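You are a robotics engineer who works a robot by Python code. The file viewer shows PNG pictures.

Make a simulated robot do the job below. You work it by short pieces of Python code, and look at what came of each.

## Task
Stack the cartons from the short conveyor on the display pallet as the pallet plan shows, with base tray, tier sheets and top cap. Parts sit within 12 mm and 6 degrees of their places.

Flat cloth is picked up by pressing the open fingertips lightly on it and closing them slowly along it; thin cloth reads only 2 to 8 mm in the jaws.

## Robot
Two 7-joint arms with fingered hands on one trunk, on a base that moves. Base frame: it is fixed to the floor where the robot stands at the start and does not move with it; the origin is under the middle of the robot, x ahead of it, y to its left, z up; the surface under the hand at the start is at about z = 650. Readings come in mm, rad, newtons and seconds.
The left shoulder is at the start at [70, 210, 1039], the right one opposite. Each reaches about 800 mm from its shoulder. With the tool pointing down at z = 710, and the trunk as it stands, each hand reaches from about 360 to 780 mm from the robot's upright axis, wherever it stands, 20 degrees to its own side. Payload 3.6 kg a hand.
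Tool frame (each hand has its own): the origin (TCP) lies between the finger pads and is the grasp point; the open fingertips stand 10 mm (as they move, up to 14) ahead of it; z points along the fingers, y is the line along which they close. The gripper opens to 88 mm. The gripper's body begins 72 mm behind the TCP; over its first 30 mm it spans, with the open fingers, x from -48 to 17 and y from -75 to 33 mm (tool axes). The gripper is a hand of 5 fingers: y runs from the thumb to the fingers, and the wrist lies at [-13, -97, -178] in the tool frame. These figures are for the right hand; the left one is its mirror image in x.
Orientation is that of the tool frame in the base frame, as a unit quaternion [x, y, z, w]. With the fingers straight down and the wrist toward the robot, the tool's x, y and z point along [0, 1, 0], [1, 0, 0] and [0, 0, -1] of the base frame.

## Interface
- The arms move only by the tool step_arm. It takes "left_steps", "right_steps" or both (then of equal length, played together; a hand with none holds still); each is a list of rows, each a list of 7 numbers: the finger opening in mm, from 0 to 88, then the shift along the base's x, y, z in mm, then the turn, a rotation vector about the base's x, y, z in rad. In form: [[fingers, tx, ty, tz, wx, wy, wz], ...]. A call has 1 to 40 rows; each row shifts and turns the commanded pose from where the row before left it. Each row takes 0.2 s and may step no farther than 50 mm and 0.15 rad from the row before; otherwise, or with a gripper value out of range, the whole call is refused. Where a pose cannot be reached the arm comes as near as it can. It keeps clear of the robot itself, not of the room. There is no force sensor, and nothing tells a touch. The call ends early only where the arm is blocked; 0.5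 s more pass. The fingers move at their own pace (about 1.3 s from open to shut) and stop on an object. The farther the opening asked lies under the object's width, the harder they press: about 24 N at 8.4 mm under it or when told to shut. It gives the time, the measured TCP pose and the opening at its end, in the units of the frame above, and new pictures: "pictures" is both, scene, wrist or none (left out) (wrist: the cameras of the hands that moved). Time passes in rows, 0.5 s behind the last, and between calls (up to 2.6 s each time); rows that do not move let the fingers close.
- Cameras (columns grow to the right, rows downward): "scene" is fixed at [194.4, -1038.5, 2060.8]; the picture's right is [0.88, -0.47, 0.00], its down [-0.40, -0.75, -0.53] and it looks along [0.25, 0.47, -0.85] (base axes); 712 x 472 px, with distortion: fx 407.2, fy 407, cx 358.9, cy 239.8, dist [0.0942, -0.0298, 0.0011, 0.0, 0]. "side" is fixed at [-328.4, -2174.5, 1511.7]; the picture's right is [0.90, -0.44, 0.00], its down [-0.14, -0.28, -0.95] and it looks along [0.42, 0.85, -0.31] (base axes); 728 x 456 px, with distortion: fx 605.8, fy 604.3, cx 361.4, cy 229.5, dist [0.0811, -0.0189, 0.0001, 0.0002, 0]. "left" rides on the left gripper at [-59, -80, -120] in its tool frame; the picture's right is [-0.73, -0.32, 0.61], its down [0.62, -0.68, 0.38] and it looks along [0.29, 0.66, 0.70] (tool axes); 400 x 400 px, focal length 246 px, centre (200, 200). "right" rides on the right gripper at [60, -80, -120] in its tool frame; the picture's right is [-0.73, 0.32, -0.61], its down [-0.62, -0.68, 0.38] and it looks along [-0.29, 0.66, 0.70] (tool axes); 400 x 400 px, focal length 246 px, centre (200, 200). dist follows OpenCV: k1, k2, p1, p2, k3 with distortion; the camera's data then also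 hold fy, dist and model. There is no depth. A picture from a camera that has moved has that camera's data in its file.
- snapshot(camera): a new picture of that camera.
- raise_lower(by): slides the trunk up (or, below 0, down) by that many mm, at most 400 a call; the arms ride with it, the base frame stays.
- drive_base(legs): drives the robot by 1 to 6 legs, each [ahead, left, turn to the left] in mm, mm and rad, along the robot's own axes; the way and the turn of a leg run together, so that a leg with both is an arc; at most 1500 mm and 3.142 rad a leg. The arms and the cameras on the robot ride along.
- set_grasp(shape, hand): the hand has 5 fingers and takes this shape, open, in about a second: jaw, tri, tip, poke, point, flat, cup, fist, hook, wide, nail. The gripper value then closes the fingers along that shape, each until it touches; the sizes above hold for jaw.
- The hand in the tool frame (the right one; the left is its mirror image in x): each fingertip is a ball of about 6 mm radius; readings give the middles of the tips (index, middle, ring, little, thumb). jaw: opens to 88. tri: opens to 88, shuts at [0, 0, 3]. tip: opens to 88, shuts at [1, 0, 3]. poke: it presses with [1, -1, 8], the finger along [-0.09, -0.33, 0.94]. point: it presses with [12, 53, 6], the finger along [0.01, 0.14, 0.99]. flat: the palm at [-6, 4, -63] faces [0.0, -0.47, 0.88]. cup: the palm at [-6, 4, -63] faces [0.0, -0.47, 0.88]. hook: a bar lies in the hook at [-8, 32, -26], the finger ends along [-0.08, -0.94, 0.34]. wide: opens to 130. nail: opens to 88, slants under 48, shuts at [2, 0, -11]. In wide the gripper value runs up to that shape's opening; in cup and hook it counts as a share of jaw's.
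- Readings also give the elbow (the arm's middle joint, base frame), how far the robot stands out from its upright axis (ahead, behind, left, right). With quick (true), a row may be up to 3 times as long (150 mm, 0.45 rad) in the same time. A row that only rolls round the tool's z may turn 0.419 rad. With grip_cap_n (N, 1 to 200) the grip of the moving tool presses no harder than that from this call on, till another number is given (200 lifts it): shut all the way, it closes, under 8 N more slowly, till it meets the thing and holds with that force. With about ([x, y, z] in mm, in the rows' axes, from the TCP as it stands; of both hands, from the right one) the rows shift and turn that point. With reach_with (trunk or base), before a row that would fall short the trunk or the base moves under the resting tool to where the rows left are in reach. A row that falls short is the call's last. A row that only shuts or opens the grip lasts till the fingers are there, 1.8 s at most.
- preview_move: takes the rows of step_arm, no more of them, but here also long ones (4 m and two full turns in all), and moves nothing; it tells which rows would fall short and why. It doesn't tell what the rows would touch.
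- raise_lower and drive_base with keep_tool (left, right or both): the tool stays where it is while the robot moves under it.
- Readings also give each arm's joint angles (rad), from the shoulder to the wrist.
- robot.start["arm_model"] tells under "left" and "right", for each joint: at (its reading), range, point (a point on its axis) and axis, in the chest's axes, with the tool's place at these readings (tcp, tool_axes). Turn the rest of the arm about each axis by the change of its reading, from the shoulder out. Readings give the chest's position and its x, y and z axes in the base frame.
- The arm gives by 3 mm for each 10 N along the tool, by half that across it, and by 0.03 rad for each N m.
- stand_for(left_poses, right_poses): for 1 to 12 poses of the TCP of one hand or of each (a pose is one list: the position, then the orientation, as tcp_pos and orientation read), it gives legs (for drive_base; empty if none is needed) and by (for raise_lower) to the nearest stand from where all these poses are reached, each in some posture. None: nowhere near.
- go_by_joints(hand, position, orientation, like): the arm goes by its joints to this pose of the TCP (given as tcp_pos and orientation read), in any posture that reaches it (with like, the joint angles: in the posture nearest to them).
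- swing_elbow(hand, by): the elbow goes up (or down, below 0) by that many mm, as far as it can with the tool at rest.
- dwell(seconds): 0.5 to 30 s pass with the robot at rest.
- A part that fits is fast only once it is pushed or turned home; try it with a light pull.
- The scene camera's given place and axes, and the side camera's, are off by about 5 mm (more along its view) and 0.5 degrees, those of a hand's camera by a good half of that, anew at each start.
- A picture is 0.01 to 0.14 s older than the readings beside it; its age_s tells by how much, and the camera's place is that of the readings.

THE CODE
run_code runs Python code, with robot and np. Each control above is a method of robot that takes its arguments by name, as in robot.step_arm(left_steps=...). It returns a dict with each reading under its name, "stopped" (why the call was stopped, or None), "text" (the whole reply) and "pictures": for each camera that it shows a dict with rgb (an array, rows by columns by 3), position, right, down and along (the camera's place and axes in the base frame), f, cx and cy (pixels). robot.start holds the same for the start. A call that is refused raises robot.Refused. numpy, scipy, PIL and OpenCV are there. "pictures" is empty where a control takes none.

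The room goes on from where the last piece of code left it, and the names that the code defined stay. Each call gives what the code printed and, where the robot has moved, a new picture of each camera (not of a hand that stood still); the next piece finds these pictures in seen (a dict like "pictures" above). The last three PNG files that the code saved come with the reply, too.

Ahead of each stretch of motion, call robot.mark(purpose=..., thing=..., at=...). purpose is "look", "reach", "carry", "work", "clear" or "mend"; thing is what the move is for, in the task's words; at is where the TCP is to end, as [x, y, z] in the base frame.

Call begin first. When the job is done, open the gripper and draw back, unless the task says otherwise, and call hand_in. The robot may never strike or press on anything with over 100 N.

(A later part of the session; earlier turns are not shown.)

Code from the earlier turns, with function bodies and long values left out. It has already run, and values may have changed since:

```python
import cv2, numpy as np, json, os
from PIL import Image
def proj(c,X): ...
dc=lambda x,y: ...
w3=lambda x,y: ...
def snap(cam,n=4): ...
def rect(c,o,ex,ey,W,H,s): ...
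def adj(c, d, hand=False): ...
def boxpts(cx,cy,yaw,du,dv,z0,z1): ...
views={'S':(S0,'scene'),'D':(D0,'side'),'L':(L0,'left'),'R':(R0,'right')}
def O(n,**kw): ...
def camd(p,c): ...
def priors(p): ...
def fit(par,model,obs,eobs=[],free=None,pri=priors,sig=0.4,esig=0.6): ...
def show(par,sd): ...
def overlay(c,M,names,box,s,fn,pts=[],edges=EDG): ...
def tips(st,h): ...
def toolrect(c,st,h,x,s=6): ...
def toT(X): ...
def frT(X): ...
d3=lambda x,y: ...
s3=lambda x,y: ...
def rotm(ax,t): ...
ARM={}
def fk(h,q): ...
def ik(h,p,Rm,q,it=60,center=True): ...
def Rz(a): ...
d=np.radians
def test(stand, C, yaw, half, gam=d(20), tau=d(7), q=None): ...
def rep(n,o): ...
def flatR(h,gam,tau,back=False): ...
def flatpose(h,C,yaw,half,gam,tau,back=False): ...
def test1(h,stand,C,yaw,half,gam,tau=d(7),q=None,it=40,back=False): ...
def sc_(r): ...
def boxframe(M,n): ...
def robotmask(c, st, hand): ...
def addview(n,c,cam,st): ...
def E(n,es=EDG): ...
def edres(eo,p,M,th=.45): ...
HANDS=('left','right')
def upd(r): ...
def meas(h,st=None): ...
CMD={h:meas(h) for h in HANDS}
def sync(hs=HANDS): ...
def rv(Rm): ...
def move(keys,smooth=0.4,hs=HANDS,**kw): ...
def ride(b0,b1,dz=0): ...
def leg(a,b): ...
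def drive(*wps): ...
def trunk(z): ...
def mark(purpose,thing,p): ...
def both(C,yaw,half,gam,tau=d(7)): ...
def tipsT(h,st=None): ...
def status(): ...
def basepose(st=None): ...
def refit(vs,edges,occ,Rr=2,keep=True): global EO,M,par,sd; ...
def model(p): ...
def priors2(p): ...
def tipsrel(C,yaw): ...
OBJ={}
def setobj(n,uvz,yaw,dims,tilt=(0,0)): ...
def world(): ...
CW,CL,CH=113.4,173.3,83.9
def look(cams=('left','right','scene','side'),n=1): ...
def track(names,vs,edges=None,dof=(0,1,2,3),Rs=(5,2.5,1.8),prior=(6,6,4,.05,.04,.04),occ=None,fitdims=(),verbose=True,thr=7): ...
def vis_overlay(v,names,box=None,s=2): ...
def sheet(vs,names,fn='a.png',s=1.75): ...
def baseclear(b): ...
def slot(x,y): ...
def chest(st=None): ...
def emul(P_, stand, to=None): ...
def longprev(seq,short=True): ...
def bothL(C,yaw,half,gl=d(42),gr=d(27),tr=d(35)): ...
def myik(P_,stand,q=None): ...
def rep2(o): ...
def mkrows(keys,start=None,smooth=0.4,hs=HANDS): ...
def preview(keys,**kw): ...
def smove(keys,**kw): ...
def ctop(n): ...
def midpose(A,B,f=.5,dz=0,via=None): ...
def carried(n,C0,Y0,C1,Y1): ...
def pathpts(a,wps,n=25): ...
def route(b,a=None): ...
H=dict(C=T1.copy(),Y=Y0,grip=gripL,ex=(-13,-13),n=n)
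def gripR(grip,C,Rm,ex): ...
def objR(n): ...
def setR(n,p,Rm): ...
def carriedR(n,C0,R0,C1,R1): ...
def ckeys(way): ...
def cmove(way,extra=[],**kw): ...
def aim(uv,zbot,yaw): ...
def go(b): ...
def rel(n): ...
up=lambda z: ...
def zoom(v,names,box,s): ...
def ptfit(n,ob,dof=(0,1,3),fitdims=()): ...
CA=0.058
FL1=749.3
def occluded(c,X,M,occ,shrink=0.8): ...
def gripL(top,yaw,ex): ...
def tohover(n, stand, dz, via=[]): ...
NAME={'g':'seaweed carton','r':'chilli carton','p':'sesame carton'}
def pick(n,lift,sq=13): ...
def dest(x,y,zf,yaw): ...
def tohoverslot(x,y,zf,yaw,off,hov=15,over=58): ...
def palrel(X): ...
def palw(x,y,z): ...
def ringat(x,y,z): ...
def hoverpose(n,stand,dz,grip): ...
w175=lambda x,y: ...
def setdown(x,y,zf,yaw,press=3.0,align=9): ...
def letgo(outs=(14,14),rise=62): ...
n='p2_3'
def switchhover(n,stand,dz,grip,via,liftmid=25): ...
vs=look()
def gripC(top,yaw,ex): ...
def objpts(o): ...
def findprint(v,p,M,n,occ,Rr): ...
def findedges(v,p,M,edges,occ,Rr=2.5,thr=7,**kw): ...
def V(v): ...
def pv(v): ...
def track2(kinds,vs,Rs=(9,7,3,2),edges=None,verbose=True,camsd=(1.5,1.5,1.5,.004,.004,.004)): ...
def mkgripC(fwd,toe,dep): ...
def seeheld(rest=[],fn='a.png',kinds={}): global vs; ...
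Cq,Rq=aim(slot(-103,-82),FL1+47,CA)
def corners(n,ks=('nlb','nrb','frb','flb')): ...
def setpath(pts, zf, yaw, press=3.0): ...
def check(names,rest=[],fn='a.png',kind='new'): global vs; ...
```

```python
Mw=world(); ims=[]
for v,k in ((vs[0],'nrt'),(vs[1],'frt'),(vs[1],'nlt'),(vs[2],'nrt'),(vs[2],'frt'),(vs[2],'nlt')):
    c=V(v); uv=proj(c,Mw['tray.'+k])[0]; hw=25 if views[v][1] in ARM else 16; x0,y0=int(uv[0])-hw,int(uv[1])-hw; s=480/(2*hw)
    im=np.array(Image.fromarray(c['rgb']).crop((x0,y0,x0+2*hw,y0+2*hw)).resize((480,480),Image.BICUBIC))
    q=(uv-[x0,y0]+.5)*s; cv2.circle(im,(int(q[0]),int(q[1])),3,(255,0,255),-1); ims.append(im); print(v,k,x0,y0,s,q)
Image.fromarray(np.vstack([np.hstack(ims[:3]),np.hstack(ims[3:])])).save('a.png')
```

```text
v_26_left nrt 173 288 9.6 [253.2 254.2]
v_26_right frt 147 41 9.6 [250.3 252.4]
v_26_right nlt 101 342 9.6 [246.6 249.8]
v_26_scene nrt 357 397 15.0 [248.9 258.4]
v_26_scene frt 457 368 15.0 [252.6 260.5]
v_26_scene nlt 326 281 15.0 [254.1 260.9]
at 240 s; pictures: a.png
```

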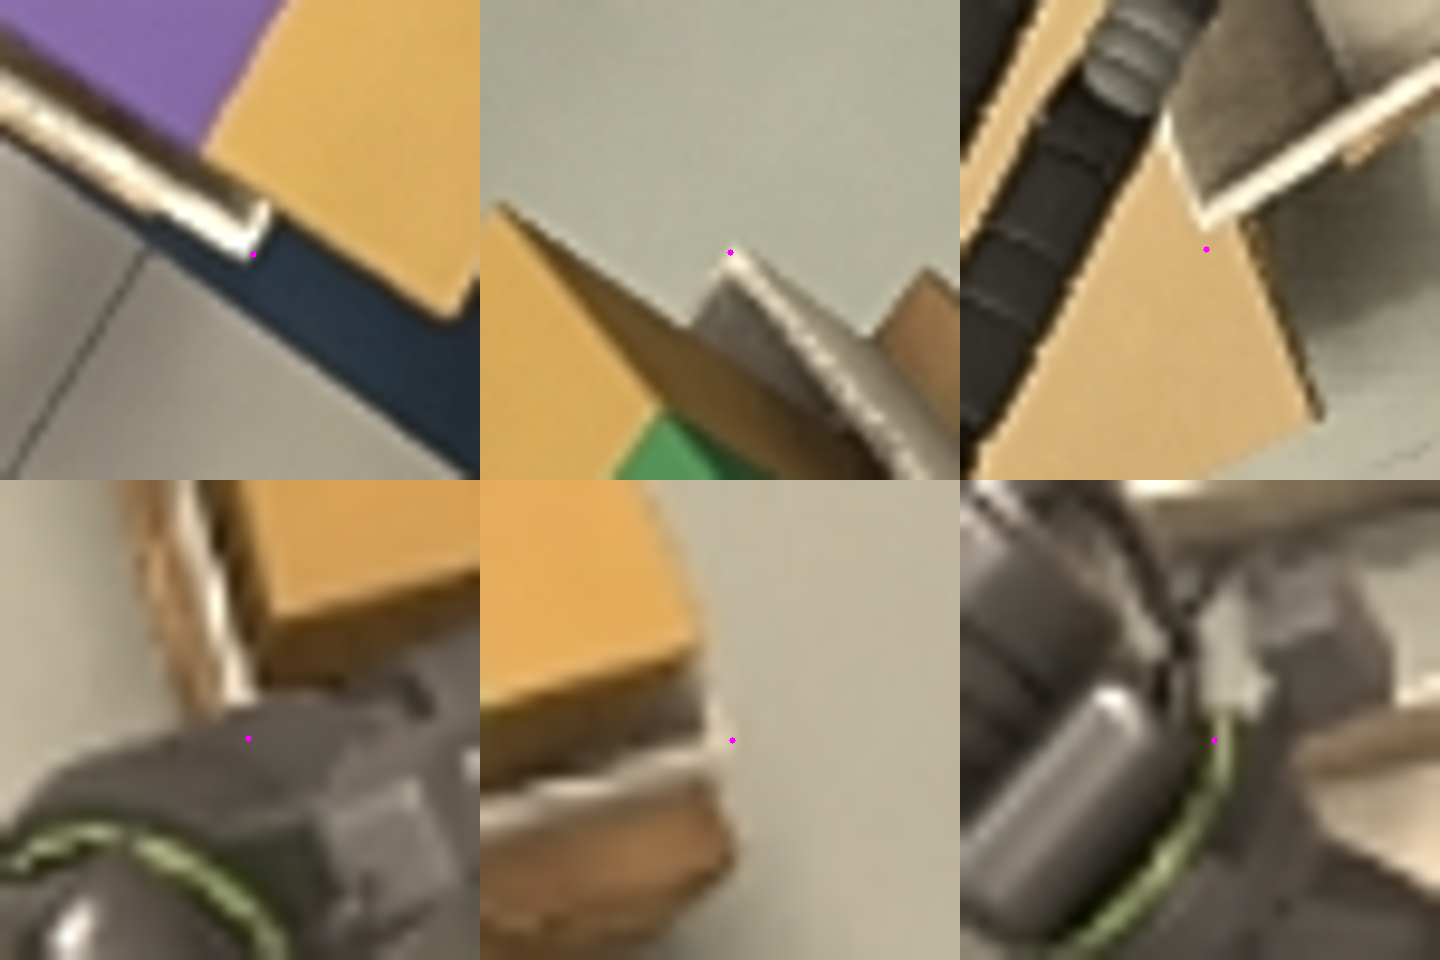

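```python
sync(); T0=ctop(n); gp=mkgripC(7.5,.015,22)
Lk=lambda dz,ex:{'left':gp(T0+up(dz),CA,ex)['left']}
mark('work',NAME[n[0]],Lk(0,-8)['left'][0])
smove([(Lk(6,9),90),(Lk(0,3),50),(Lk(0,-8.5),18),(Lk(0,-8.5),18)],hs=('left',))
check([n],['g2_3','r2_3','g1_2']); print(corners(n))
```

```text
rows 9 every row is in reach
p2_3 [ 610.8 -655.8  749.3] yaw 0.046 tilt 0.000 0.000 moved [ 0.4 -5.5  0. ] sd [0.2 0.3 0. ] [10, 8, 7, 7]
g2_3 [ 758.3 -671.5  750. ] yaw -1.501 tilt 0.000 0.000 moved [-0.2 -0.   0. ] sd [0.2 0.2 0. ] [8, 11, 9, 9]
r2_3 [ 751.8 -552.4  749.3] yaw -1.535 tilt 0.000 0.000 moved [0. 0. 0.] sd [0.2 0.3 0. ] [10, 8, 7, 5]
g1_2 [ 750.  -432.1  749.3] yaw -1.532 tilt 0.000 0.000 moved [-0.2 -0.2  0. ] sd [0.3 0.3 0. ] [4, 9, 8, 4]
 cams {'left': [-1.6, 0.8, 1.0, -0.6, -1.7, -0.2], 'right': [-0.8, -0.1, 0.9, 0.9, -1.6, -3.1]}
p2_3 (array([-90.8, -93.2]), -0.6)
g2_3 (array([  55.6, -117.1]), 0.8)
r2_3 (array([55.7,  2.2]), -1.2)
g1_2 (array([ 60.8, 122.4]), -1.0)
[[-146.6, -6.0, 749.3], [-148.4, -179.3, 749.3], [-35.0, -180.5, 749.3], [-33.2, -7.2, 749.3]]
at 242 s; pictures: scene, left, side, a.png
```

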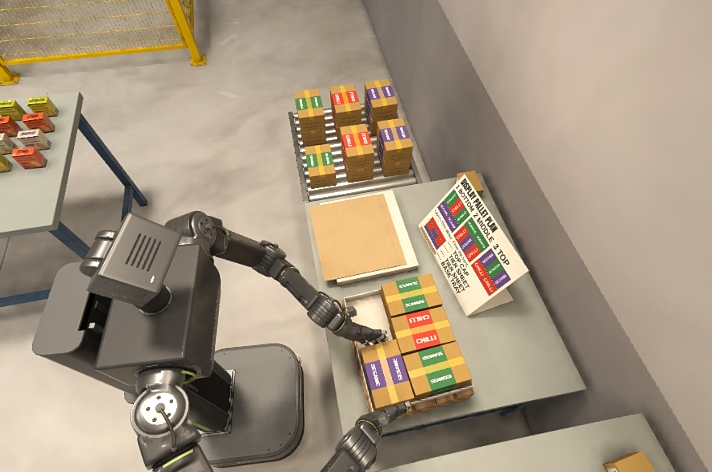

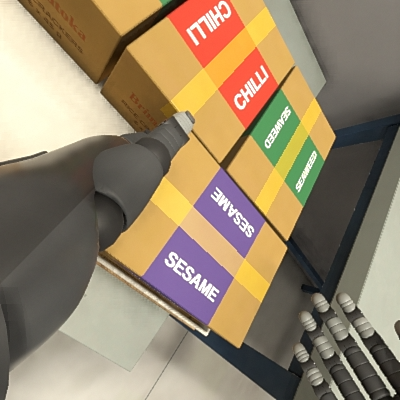

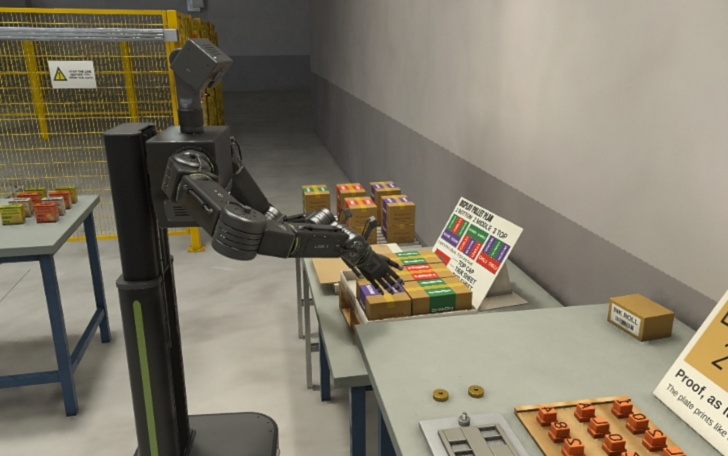

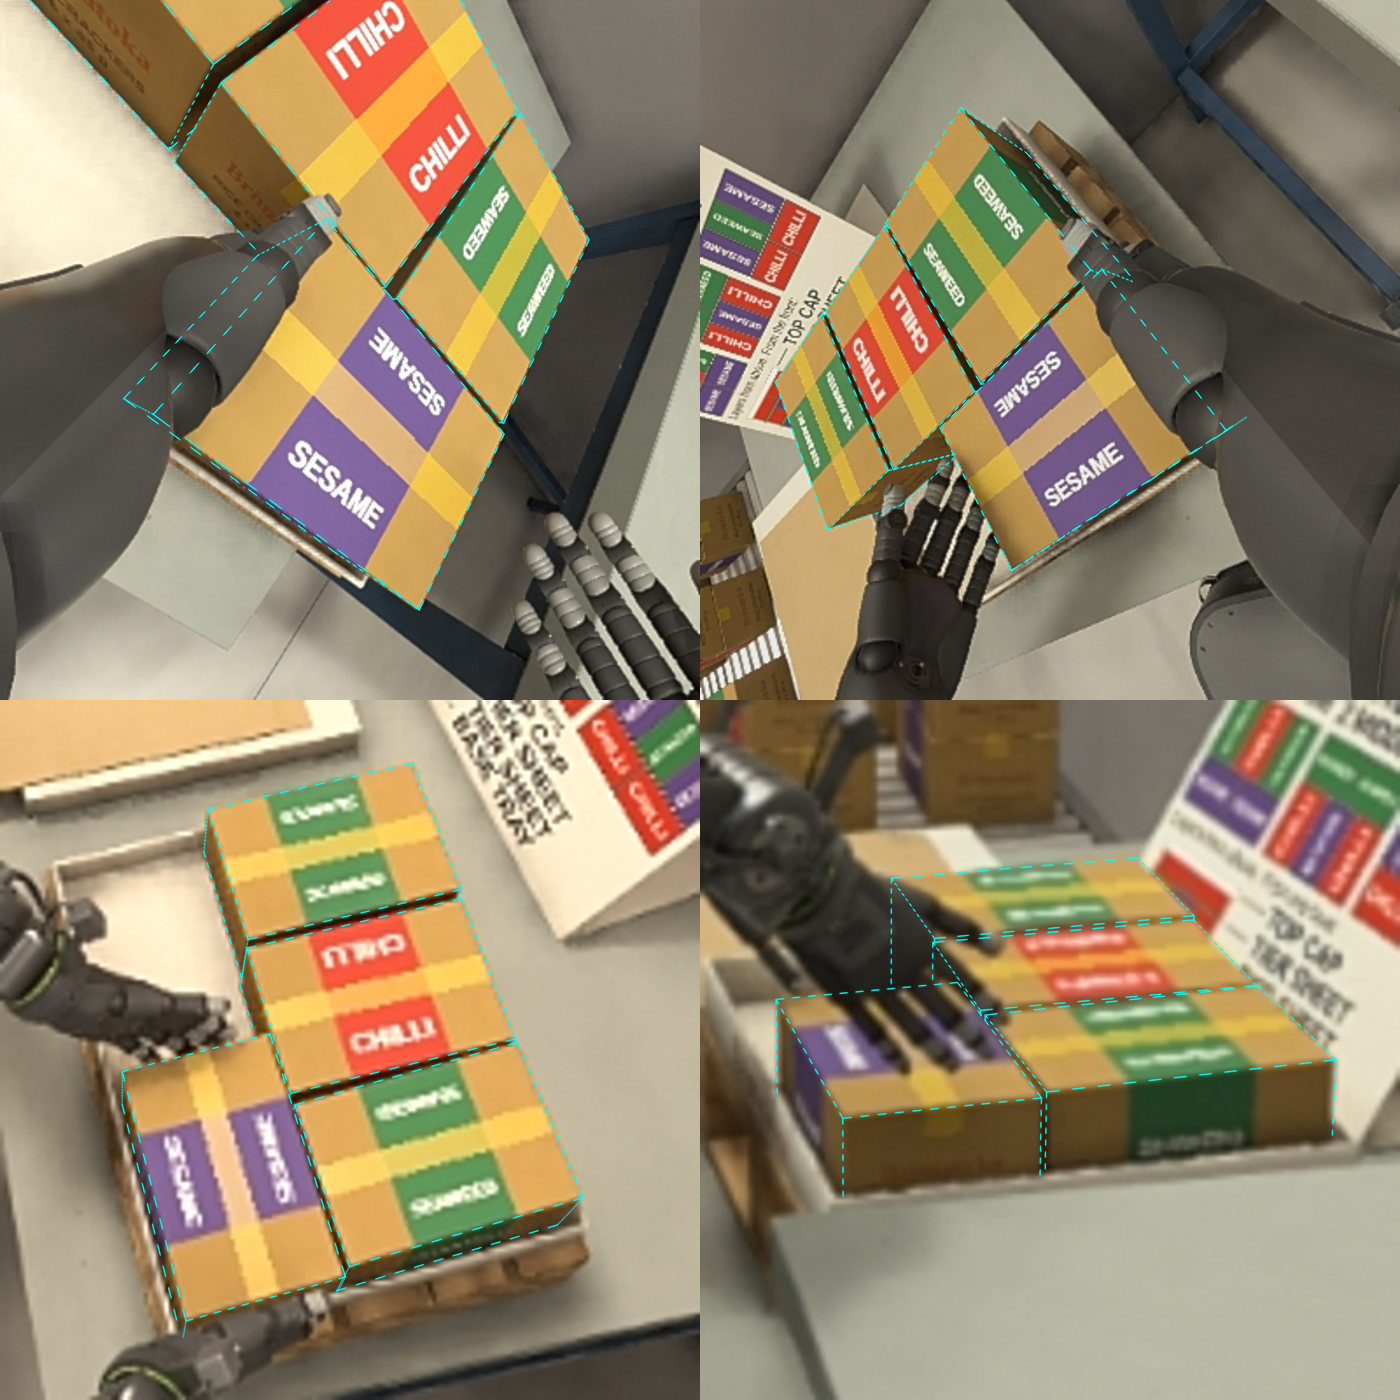

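```python
gripC=mkgripC(7.5,.035,24)
n='p1_2'; PS=(180,270,0,chest()[3]); C,Q=hoverpose(n,PS,72,gripC); hov=gripR(gripC,C,Q,18)
mark('reach',NAME[n[0]],gripC(ctop(n),0,0)['right'][0])
smove([(Lk(2,6),50),({**Lk(45,14),'right':(CMD['right'][0]+up(8),CMD['right'][1])},120),(hov,200)])
H.update(C=C,R=Q,ex=np.array([18.,18.]),n=None,grip=gripC)
go(PS)
def seepick(n,rest=[]):
    global vs
    vs=look(); track2({n:(5,6,1.5,.03,1e-4,1e-4),**{k:'pick' for k in rest}},vs,Rs=(7,3,2),camsd=(.7,.7,.7,.002,.002,.002))
seepick(n,['r1_2'])
dest(-90,95,FL1,CA)
pick(n,[(-3,0,95),(-40,-8,122),(-170,-55,128)],sq=12); seeheld()
```

```text
rows 11 every row is in reach
route [[180.0, 270.0, 0.0]] t 245.5
base [176.201 287.334   0.013] t 250.0
p1_2 [881.1 301.7 735.8] yaw 0.000 tilt 0.000 0.000 moved [-0.3  0.2 -0.1] sd [0.4 0.6 0.4] [11, 8, 8, 9]
r1_2 [715.9 301.5 736.1] yaw -0.000 tilt 0.000 0.000 moved [-0.2 -0.   0. ] sd [0.4 0.5 0.4] [10, 7, 3, 9]
 cams {'left': [-0.2, 0.4, 1.2, -0.1, -0.3, 0.1], 'right': [-0.3, 0.3, -0.2, -1.5, -0.7, 1.3]}
rows 8 every row is in reach
rows 13 every row is in reach
p1_2 [712.3 245.6 862.6] yaw -0.015 tilt 0.010 -0.010 moved [ 1.2 -1.1 -1.1] sd [0.6 1.  0.7] [8, 7, 7, 5]
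 cams {'left': [-1.1, 0.8, 1.0, 0.3, -0.7, -1.3], 'right': [-1.2, 0.2, -0.4, -0.6, -2.2, 2.3]}
 in clamp [ 0.3 -1.9 -1.1] [ 0.01  -0.01  -0.015] devs [[0.7, 5.3, -1.0], [2.3, -5.7, 0.2]]
 tips [[[29.7, 94.5, 2.0], [21.8, 90.2, -16.6], [2.4, 88.6, -23.4], [-25.0, 90.1, -21.1]], [[34.0, -89.3, 5.0], [25.8, -89.7, -14.9], [6.9, -89.1, -21.6], [-22.3, -90.2, -16.5]]]
at 255 s; pictures: scene, right, left, side, a.png
```

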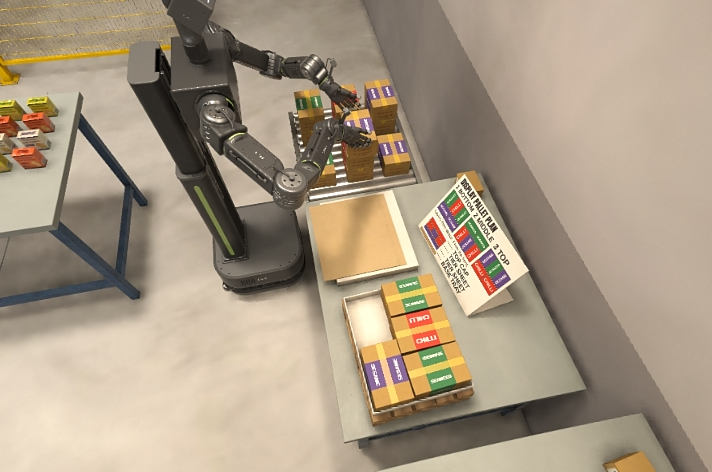

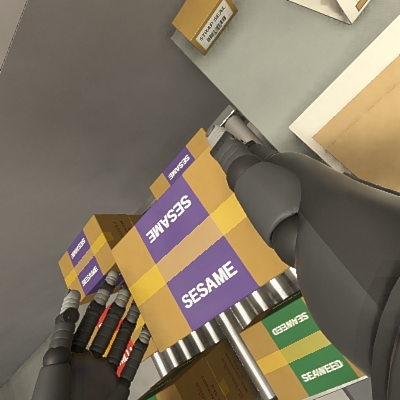

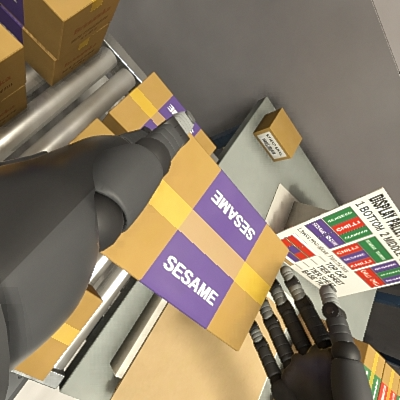

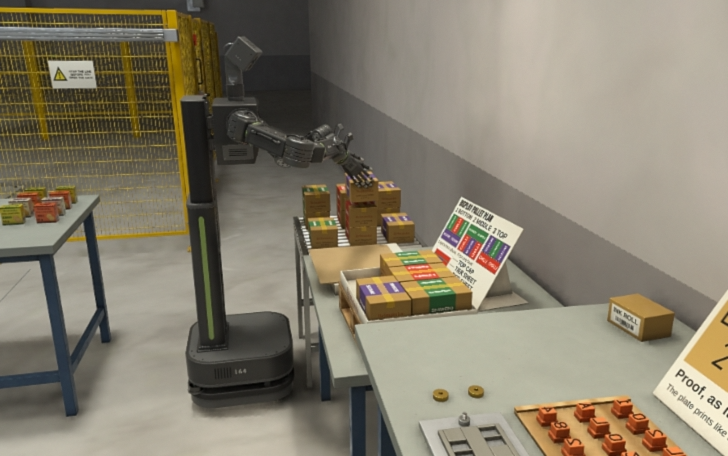

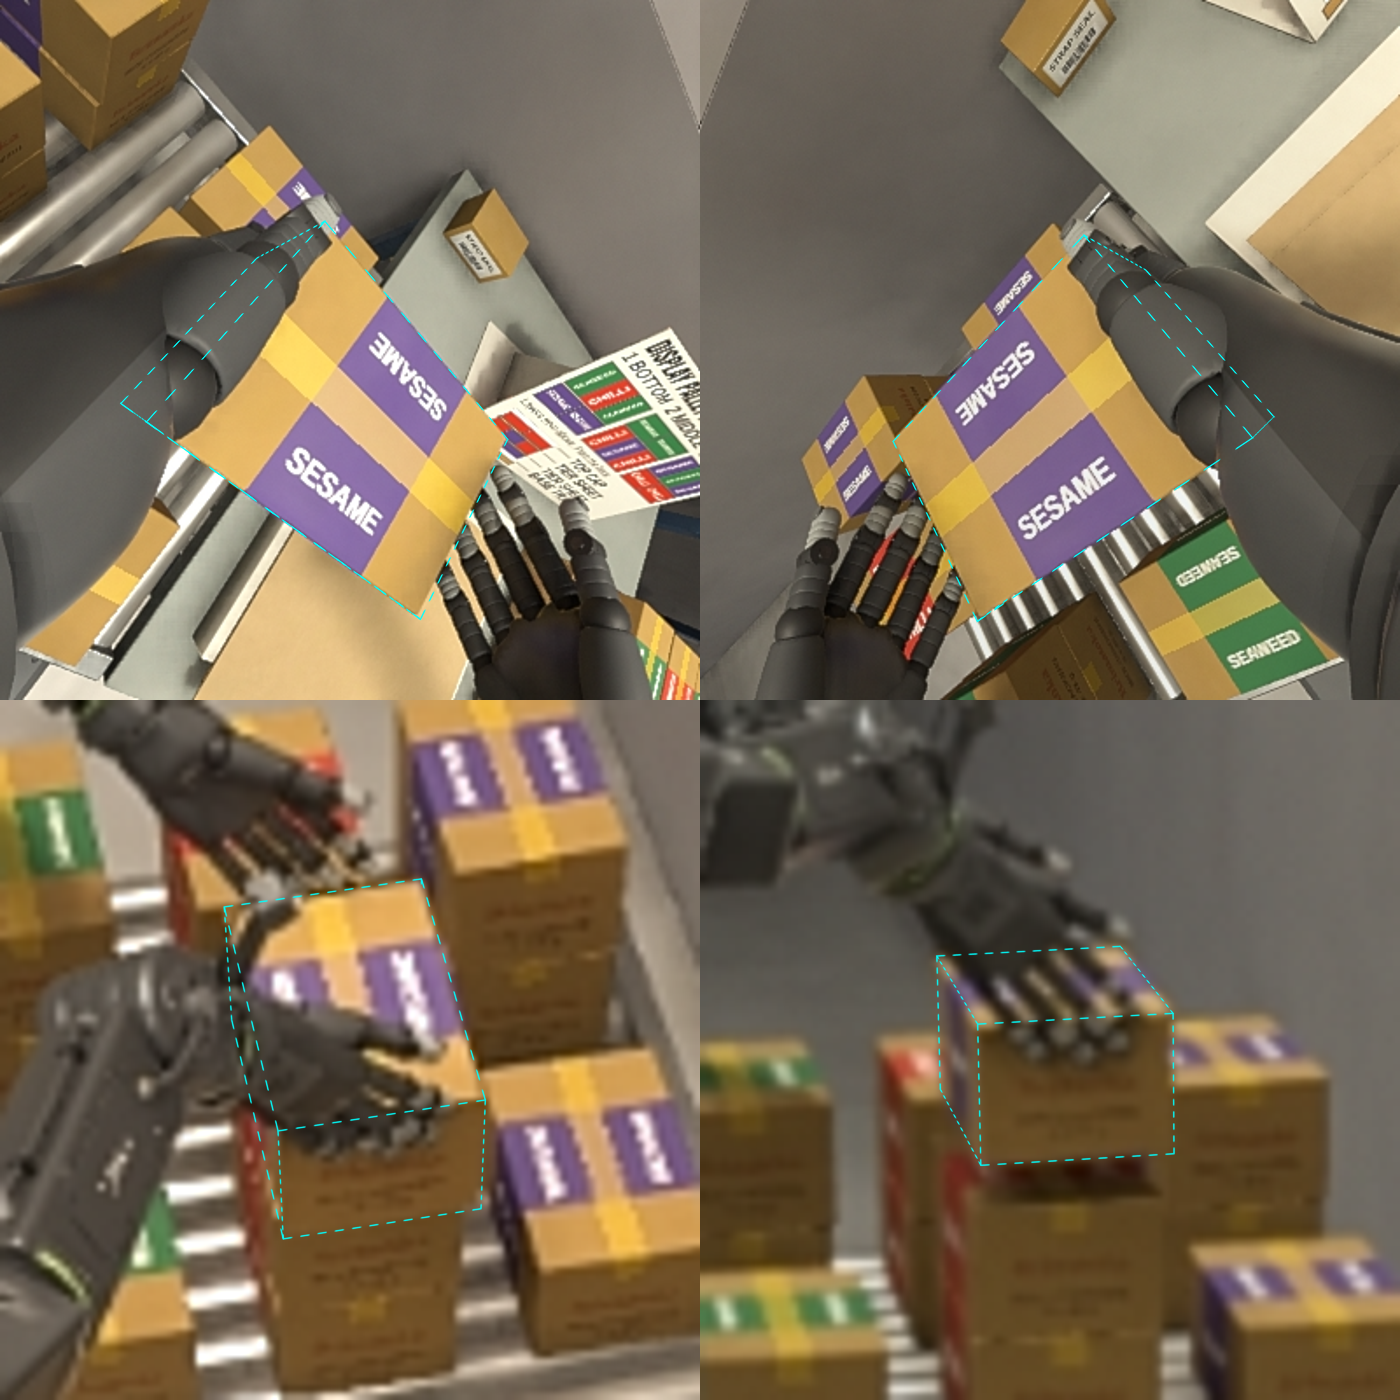

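```python
L1=['g2_3','r2_3','g1_2','p2_3']
go((80,-330,d(-6))); seeheld(L1)
Cq,Rq=aim(slot(-100,94),FL1+48,CA)
cmove([(np.r_[Cq[:2],H['C'][2]-14],Rq,110),(Cq,Rq,90,-10.5)]); seeheld(L1)
for k in ['tray']+L1+[n]: print(k,corners(k))
```

```text
route [[80.0, -330.0, -0.1]] t 255.4
base [  81.311 -325.711   -0.094] t 275.8
p1_2 [ 617.5 -424.   860.5] yaw -0.117 tilt -0.011 -0.110 moved [ 7.8  0.2 -2.1] sd [0.4 0.5 0.4] [6, 6, 9, 6]
g2_3 [ 758.5 -671.3  750. ] yaw -1.503 tilt 0.000 0.000 moved [0.2 0.2 0. ] sd [0.2 0.2 0. ] [7, 7, 10, 10]
r2_3 [ 752.  -552.4  749.3] yaw -1.535 tilt 0.000 0.000 moved [ 0.2 -0.   0. ] sd [0.2 0.2 0. ] [6, 9, 8, 6]
g1_2 [ 750.3 -431.7  749.3] yaw -1.530 tilt 0.000 0.000 moved [0.3 0.4 0. ] sd [0.3 0.3 0. ] [7, 8, 6, 7]
p2_3 [ 610.9 -655.5  749.3] yaw 0.048 tilt 0.000 0.000 moved [0.1 0.4 0. ] sd [0.2 0.2 0. ] [0, 8, 9, 12]
 cams {'left': [0.3, -0.2, -0.5, 1.2, 0.6, 4.2], 'right': [-0.4, 1.1, 1.8, -3.0, -0.2, -0.3]}
 in clamp [-0.3 -0.1 -3.8] [ 0.001 -0.11  -0.01 ] devs [[3.2, 4.0, 0.6], [2.5, -6.4, -0.2]]
 tips [[[33.6, 91.2, 3.3], [22.8, 88.8, -14.0], [5.0, 87.4, -19.6], [-24.3, 89.1, -13.5]], [[35.8, -92.2, 1.4], [24.4, -90.2, -15.5], [4.6, -90.1, -19.4], [-22.2, -94.2, -13.2]]]
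rows 8 every row is in reach
p1_2 [ 592.6 -470.7  796.4] yaw 0.076 tilt 0.003 -0.029 moved [ 2.4 -2.  -0.9] sd [0.5 0.6 0.4] [6, 6, 9, 7]
g2_3 [ 758.6 -671.4  750. ] yaw -1.504 tilt 0.000 0.000 moved [ 0.1 -0.1  0. ] sd [0.2 0.2 0. ] [8, 6, 9, 10]
r2_3 [ 752.  -552.5  749.3] yaw -1.535 tilt 0.000 0.000 moved [-0.  -0.2  0. ] sd [0.2 0.2 0. ] [7, 7, 6, 6]
g1_2 [ 750.2 -431.9  749.3] yaw -1.529 tilt 0.000 0.000 moved [-0.  -0.1  0. ] sd [0.2 0.3 0. ] [11, 8, 8, 5]
p2_3 [ 611.  -655.4  749.3] yaw 0.046 tilt 0.000 0.000 moved [0.1 0.  0. ] sd [0.2 0.2 0. ] [0, 5, 9, 12]
 cams {'left': [-0.8, 0.8, 0.8, 0.4, 0.0, 2.3], 'right': [-1.0, 0.4, 1.6, -2.2, -3.7, -2.5]}
 in clamp [-0.4 -2.3 -4.8] [ 0.001 -0.14   0.009] devs [[1.7, 3.0, -0.5], [3.1, -7.0, -1.0]]
 tips [[[34.2, 93.4, 2.6], [22.9, 90.0, -15.9], [4.9, 90.1, -19.6], [-24.3, 91.6, -12.0]], [[35.0, -92.6, 0.6], [23.3, -90.2, -16.0], [3.4, -89.7, -19.5], [-23.3, -93.2, -12.7]]]
tray [[-156.7, 186.0, 744.8], [-155.6, -184.0, 744.8], [154.4, -183.1, 744.8], [153.3, 186.9, 744.8]]
g2_3 [[141.9, -59.4, 750.0], [-31.4, -61.2, 750.0], [-30.2, -174.6, 750.0], [143.1, -172.8, 750.0]]
r2_3 [[143.7, 56.9, 749.3], [-29.6, 60.4, 749.3], [-31.8, -53.0, 749.3], [141.4, -56.4, 749.3]]
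g1_2 [[148.4, 178.0, 749.3], [-24.8, 180.5, 749.3], [-26.5, 67.1, 749.3], [146.8, 64.6, 749.3]]
p2_3 [[-146.4, -5.6, 749.3], [-148.1, -178.9, 749.3], [-34.7, -180.1, 749.3], [-33.0, -6.8, 749.3]]
p1_2 [[-157.0, 178.1, 794.7], [-153.5, 4.8, 794.6], [-40.2, 7.1, 798.0], [-43.7, 180.4, 798.1]]
at 278 s; pictures: scene, right, left, side, a.png
```

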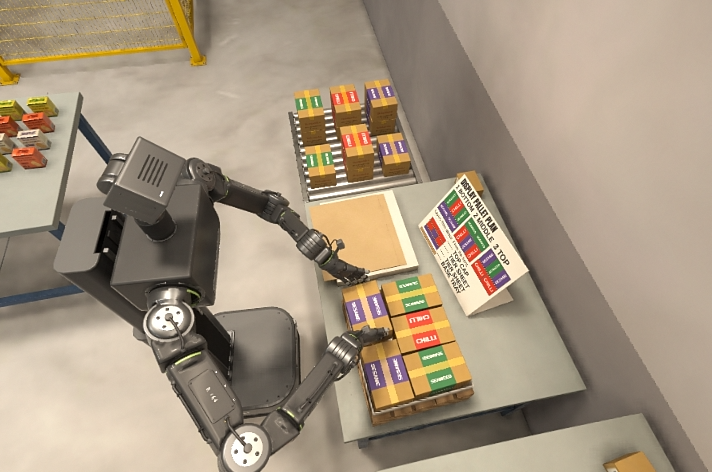

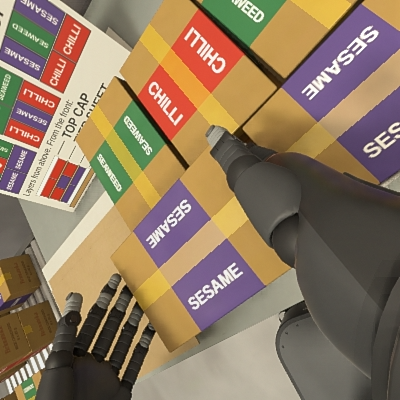

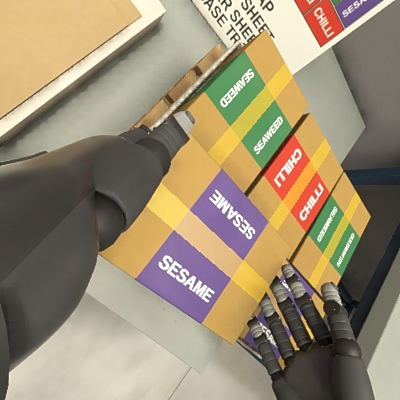

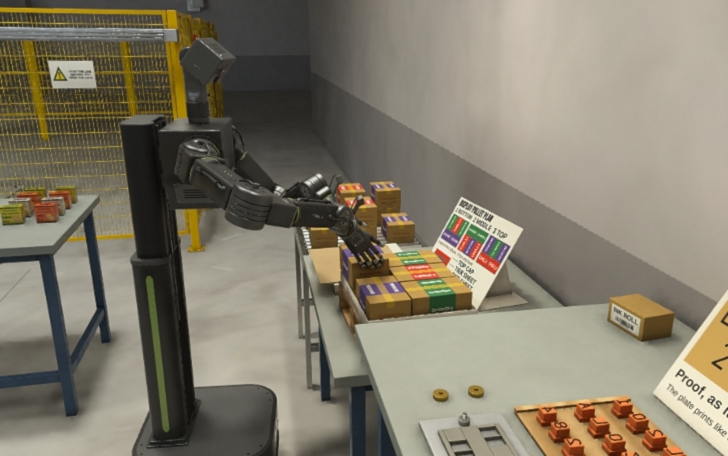

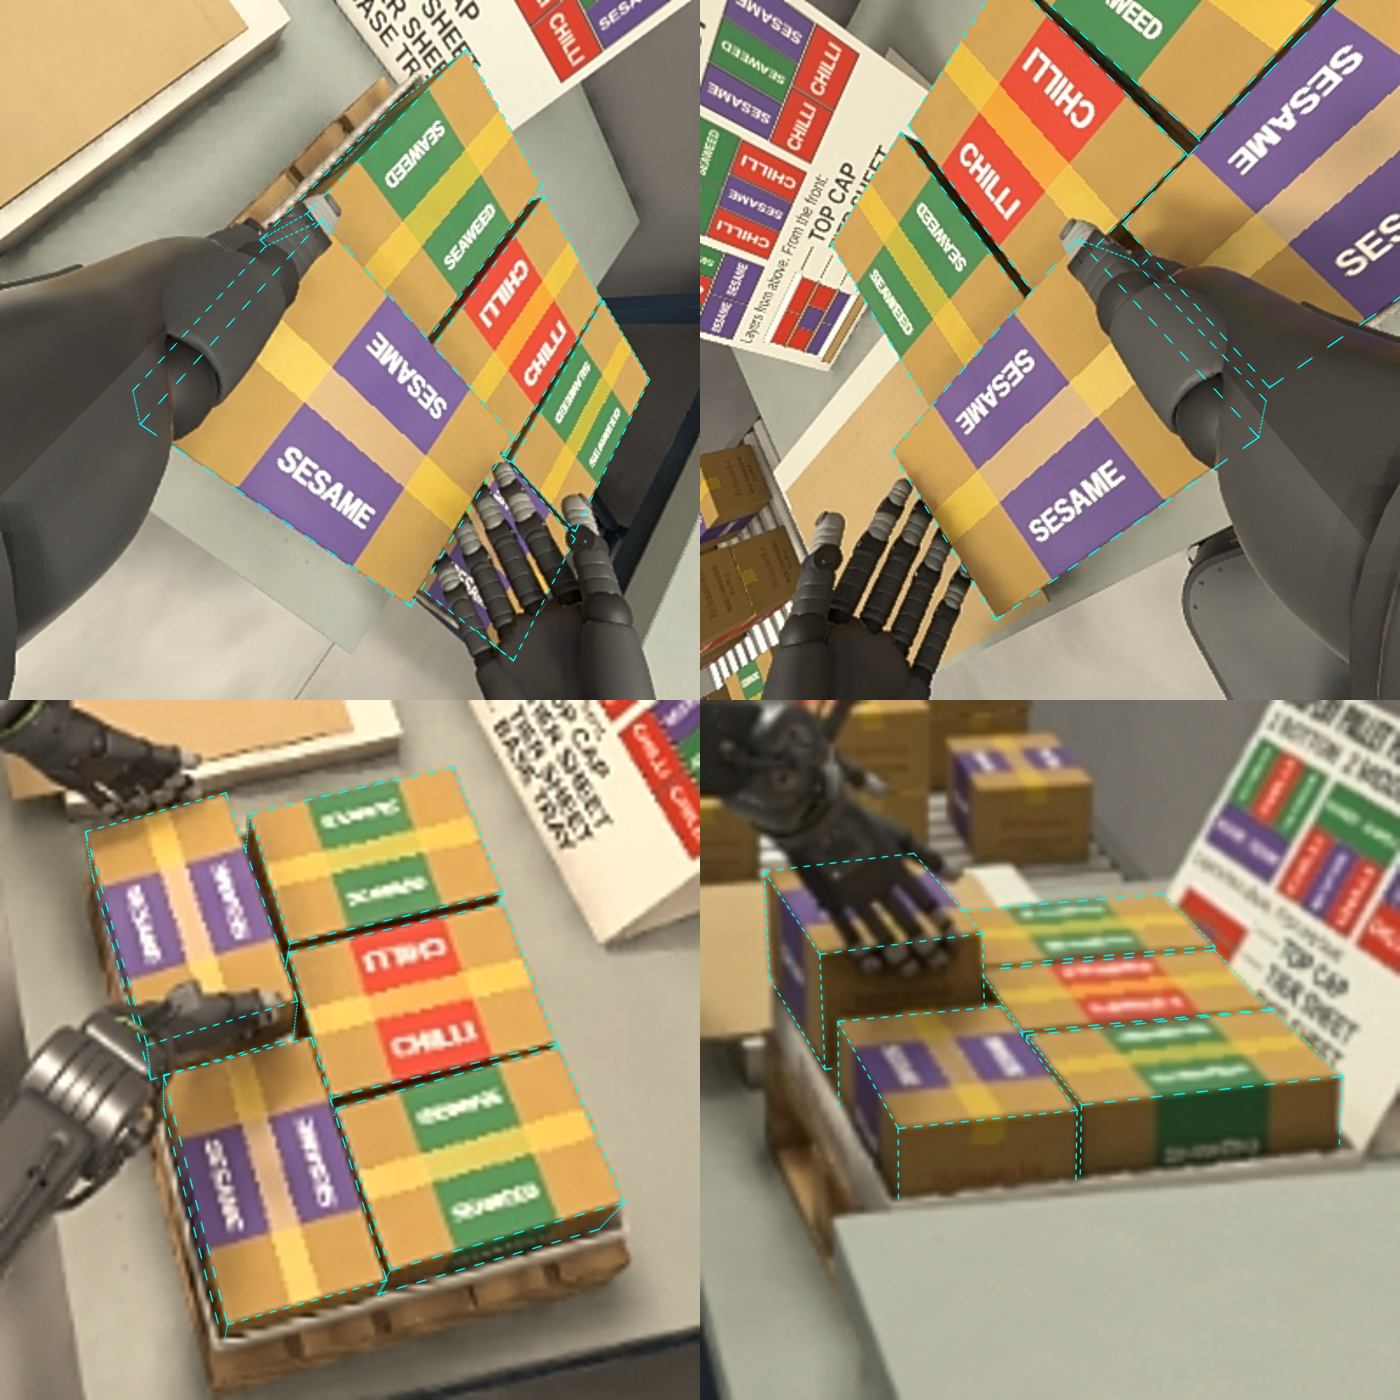

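```python
setpath([(-90.2,90.3,46,30),(-90.2,90.3,33,35),(-90.2,94.2,25,25),(-90.2,94.2,8,40)],FL1,CA)
print(H['dl']); status(); print([palrel(tipsT(h)[:4]).round(1).tolist() for h in HANDS])
```

```text
rows 12 every row is in reach
-1.560289616666992
t 281.1 chest z 1186.3
left tcp [ 585.3 -426.4  886. ] dev [2.3 4.5 2.1] rot [ 0.027 -0.002  0.01 ] q [ 0.49  0.33 -0.91  1.89  0.29 -1.15  2.63] elb [331.6 -59.7 931.4] open 80.7
right tcp [ 588.8 -506.4  886.8] dev [ 2.3 -4.3  2.9] rot [-0.032 -0.005 -0.004] q [ 1.23  1.03 -1.73  1.83  1.33 -0.38  2.13] elb [ 276.9 -802.9 1121.2] open 0.0
[[[-58.3, 189.4, 836.6], [-67.8, 187.6, 819.0], [-86.5, 186.7, 814.6], [-114.6, 188.8, 820.0]], [[-59.8, 3.1, 837.5], [-69.7, 7.1, 819.5], [-89.0, 9.1, 815.9], [-116.4, 3.4, 821.4]]]
at 281 s; pictures: scene, right, left, side
```

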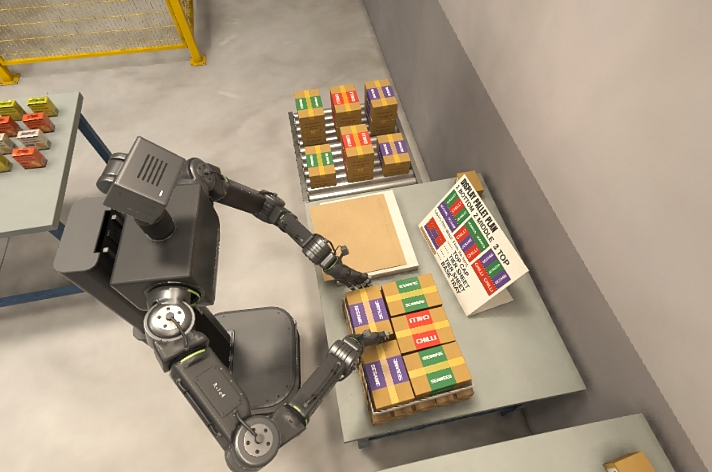

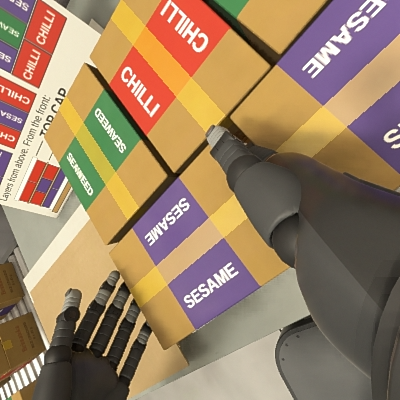

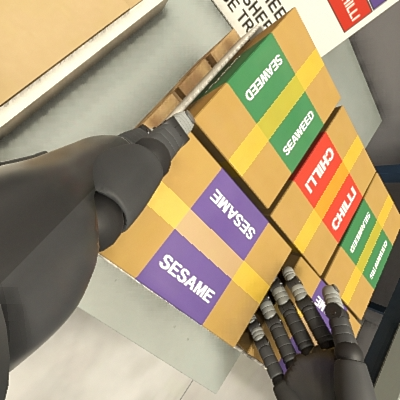

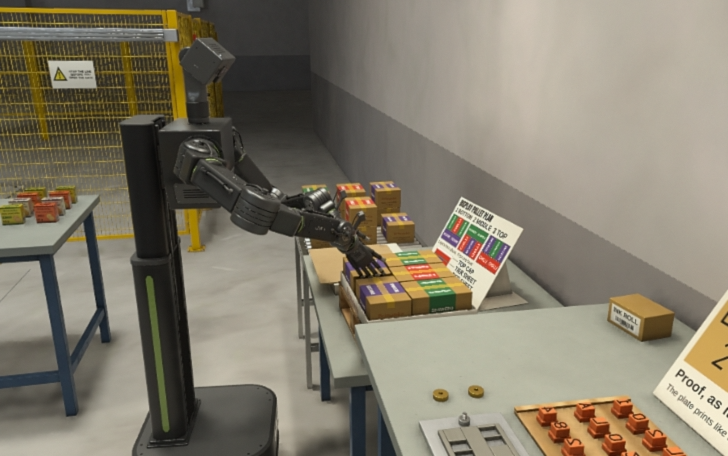

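```python
H['dl']=0.
Cq,Rq=H['C'].copy(),H['R']
mark('clear',NAME[n[0]],gripR(H['grip'],Cq+up(60),Rq,12)['right'][0])
cmove([(Cq,Rq,12,(-1,-1.5)),(Cq+up(1),Rq,18,(6,-.3)),(Cq+up(30),Rq,45,(14,0)),(Cq+up(60),Rq,120,(17,8))])
check([n],L1); print(corners(n))
```

```text
rows 13 every row is in reach
p1_2 [ 598.9 -466.5  749.3] yaw 0.052 tilt 0.000 0.000 moved [-1.1  1.5  0. ] sd [0.2 0.3 0. ] [7, 7, 7, 9]
g2_3 [ 758.7 -671.4  750. ] yaw -1.501 tilt 0.000 0.000 moved [ 0.1 -0.   0. ] sd [0.2 0.2 0. ] [7, 9, 9, 10]
r2_3 [ 751.9 -552.7  749.3] yaw -1.535 tilt 0.000 0.000 moved [-0.  -0.1  0. ] sd [0.2 0.2 0. ] [8, 8, 7, 6]
g1_2 [ 750.2 -432.2  749.3] yaw -1.528 tilt 0.000 0.000 moved [-0.1 -0.3  0. ] sd [0.2 0.3 0. ] [10, 10, 7, 5]
p2_3 [ 611.4 -655.7  749.3] yaw 0.047 tilt 0.000 0.000 moved [ 0.4 -0.2  0. ] sd [0.2 0.2 0. ] [3, 6, 8, 12]
 cams {'left': [-0.9, 1.3, 0.7, 0.8, -2.4, 0.4], 'right': [-1.1, 0.5, 1.7, 0.2, -0.5, -1.8]}
p1_2 (array([-92.1,  96.4]), -0.2)
g2_3 (array([  56., -117.]), 0.8)
r2_3 (array([55.9,  1.8]), -1.1)
g1_2 (array([ 60.9, 122.3]), -0.8)
p2_3 (array([-90.2, -93.1]), -0.5)
[[-148.4, 183.3, 749.3], [-149.1, 10.0, 749.3], [-35.7, 9.6, 749.3], [-35.0, 182.9, 749.3]]
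at 285 s; pictures: scene, right, left, side, a.png
```

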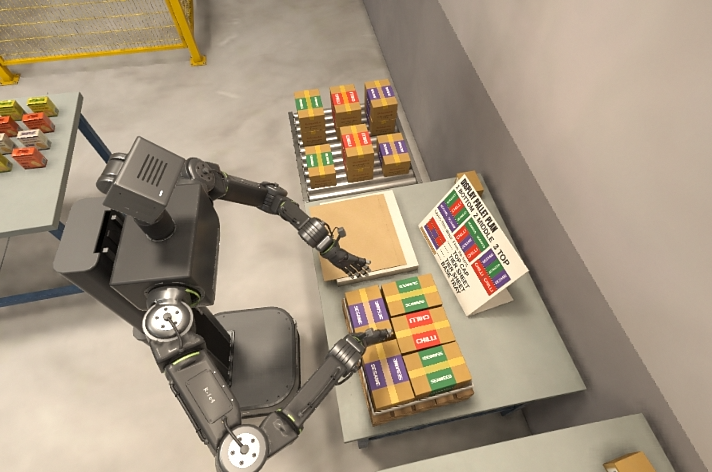

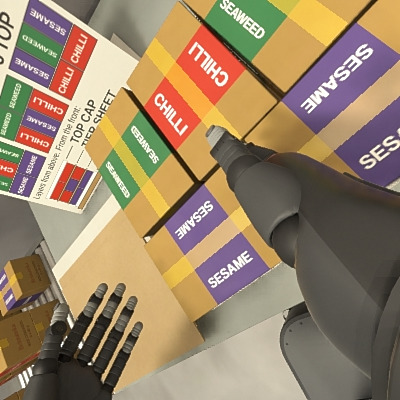

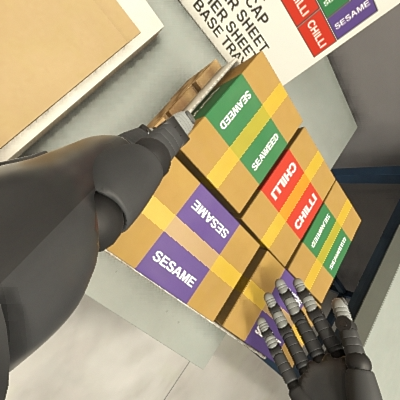

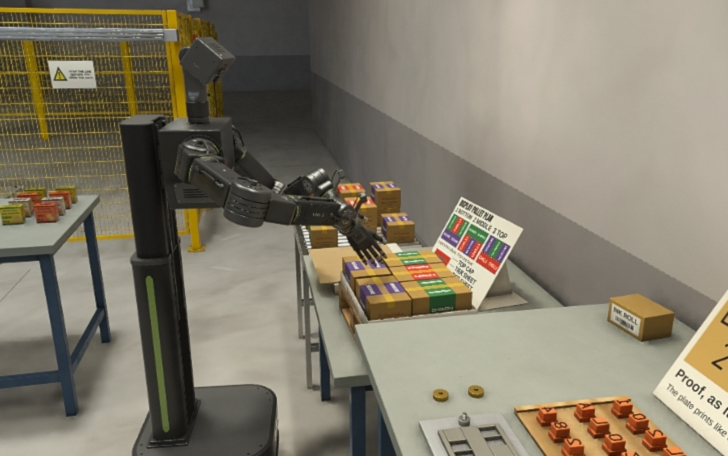

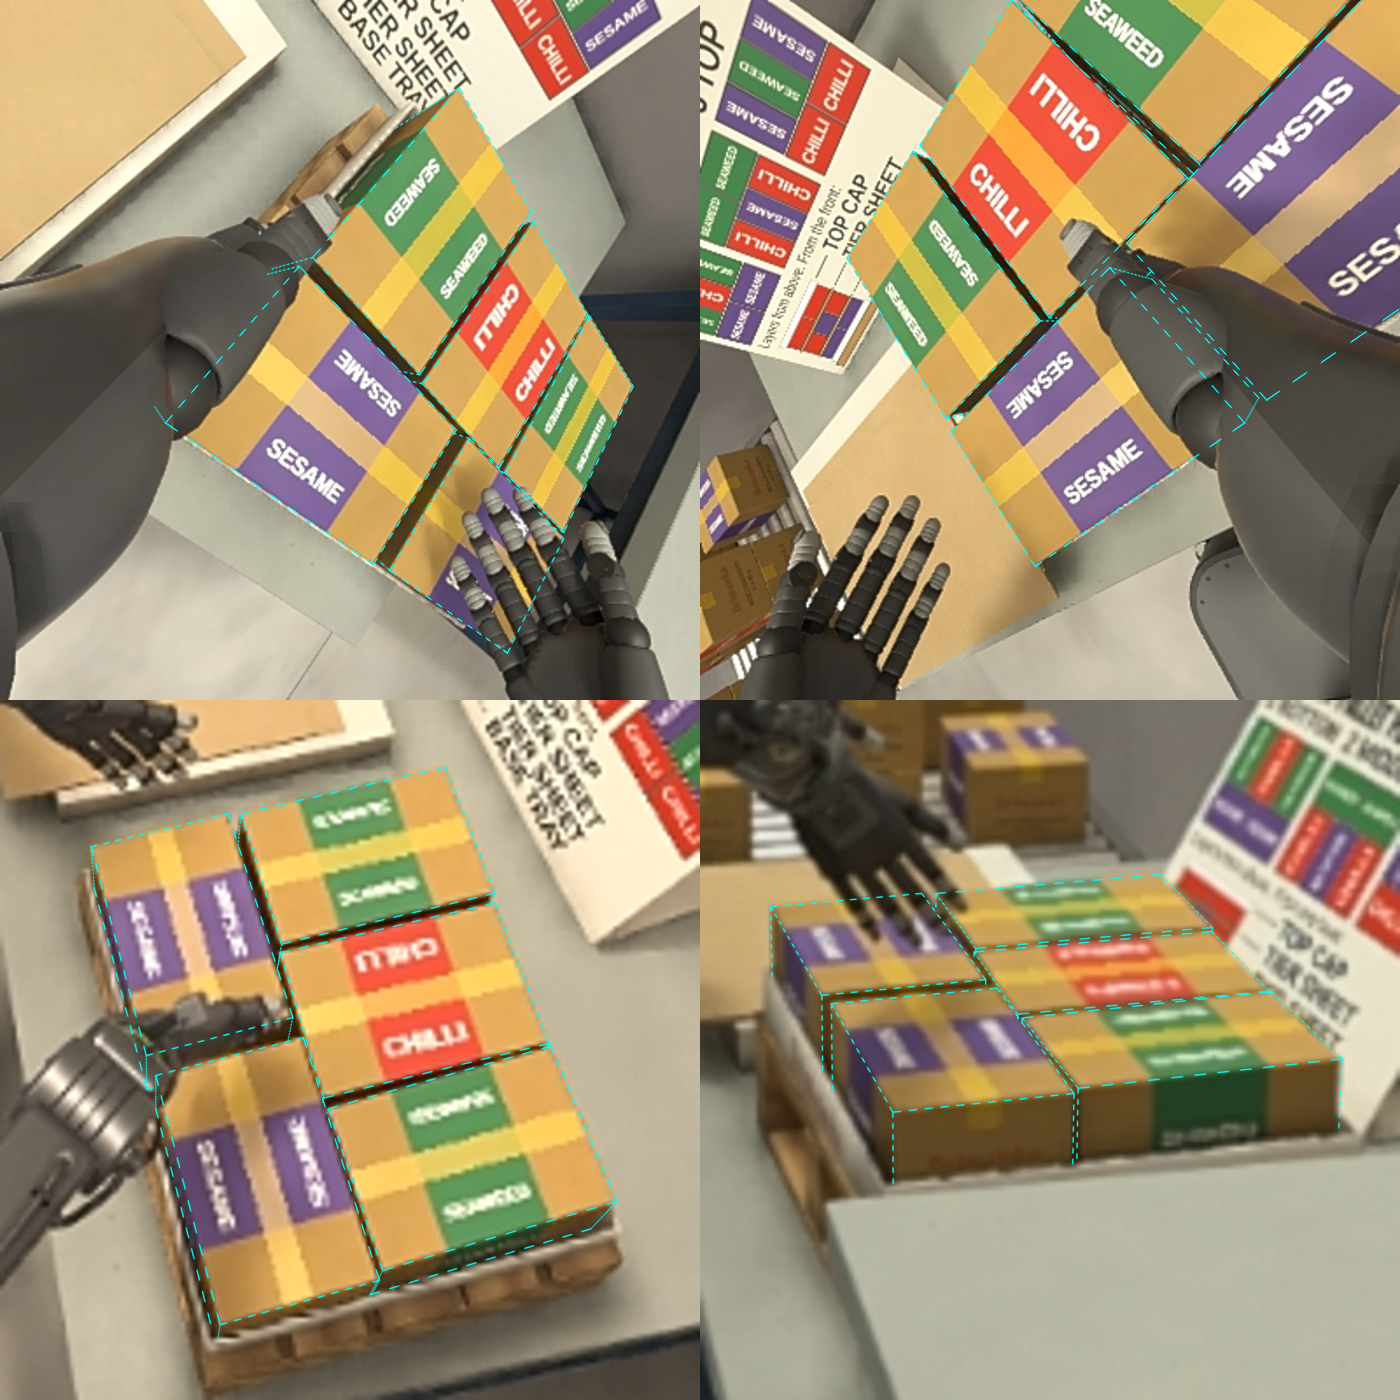

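```python
sync(); T0=ctop(n); gp=mkgripC(5,.015,22)
Lk=lambda dz,ex:{'left':gp(T0+up(dz),CA,ex)['left']}
mark('work',NAME[n[0]],Lk(0,-9)['left'][0])
smove([(Lk(8,9),100),(Lk(0,3),50),(Lk(0,-10),18),(Lk(0,-10),18)],hs=('left',))
check([n],L1); L1.append(n)
Image.fromarray(zoom(vs[2],[],(300,180,430,295),9)).save('b.png')
Image.fromarray(zoom(vs[0],[],(0,0,200,170),6)).save('c.png')
```

```text
rows 10 every row is in reach
p1_2 [ 598.7 -471.8  749.3] yaw 0.051 tilt 0.000 0.000 moved [-0.2 -5.3  0. ] sd [0.2 0.3 0. ] [7, 6, 6, 7]
g2_3 [ 758.6 -671.3  750. ] yaw -1.501 tilt 0.000 0.000 moved [-0.   0.1  0. ] sd [0.2 0.2 0. ] [7, 9, 10, 10]
r2_3 [ 751.9 -552.7  749.3] yaw -1.534 tilt 0.000 0.000 moved [0. 0. 0.] sd [0.2 0.2 0. ] [8, 8, 7, 6]
g1_2 [ 750.1 -432.4  749.3] yaw -1.528 tilt 0.000 0.000 moved [-0.1 -0.2  0. ] sd [0.2 0.3 0. ] [12, 10, 7, 5]
p2_3 [ 611.4 -655.6  749.3] yaw 0.048 tilt 0.000 0.000 moved [-0.1  0.   0. ] sd [0.2 0.2 0. ] [6, 5, 8, 13]
 cams {'left': [-0.6, 1.2, 1.7, 0.6, -0.7, 1.2], 'right': [-0.8, 0.8, 2.1, -1.3, 0.0, -0.1]}
p1_2 (array([-92.6,  91.2]), -0.3)
g2_3 (array([  55.9, -117. ]), 0.8)
r2_3 (array([55.9,  1.9]), -1.1)
g1_2 (array([ 60.8, 122.1]), -0.8)
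p2_3 (array([-90.2, -93.1]), -0.5)
at 288 s; pictures: scene, left, side, a.png, b.png, c.png
```

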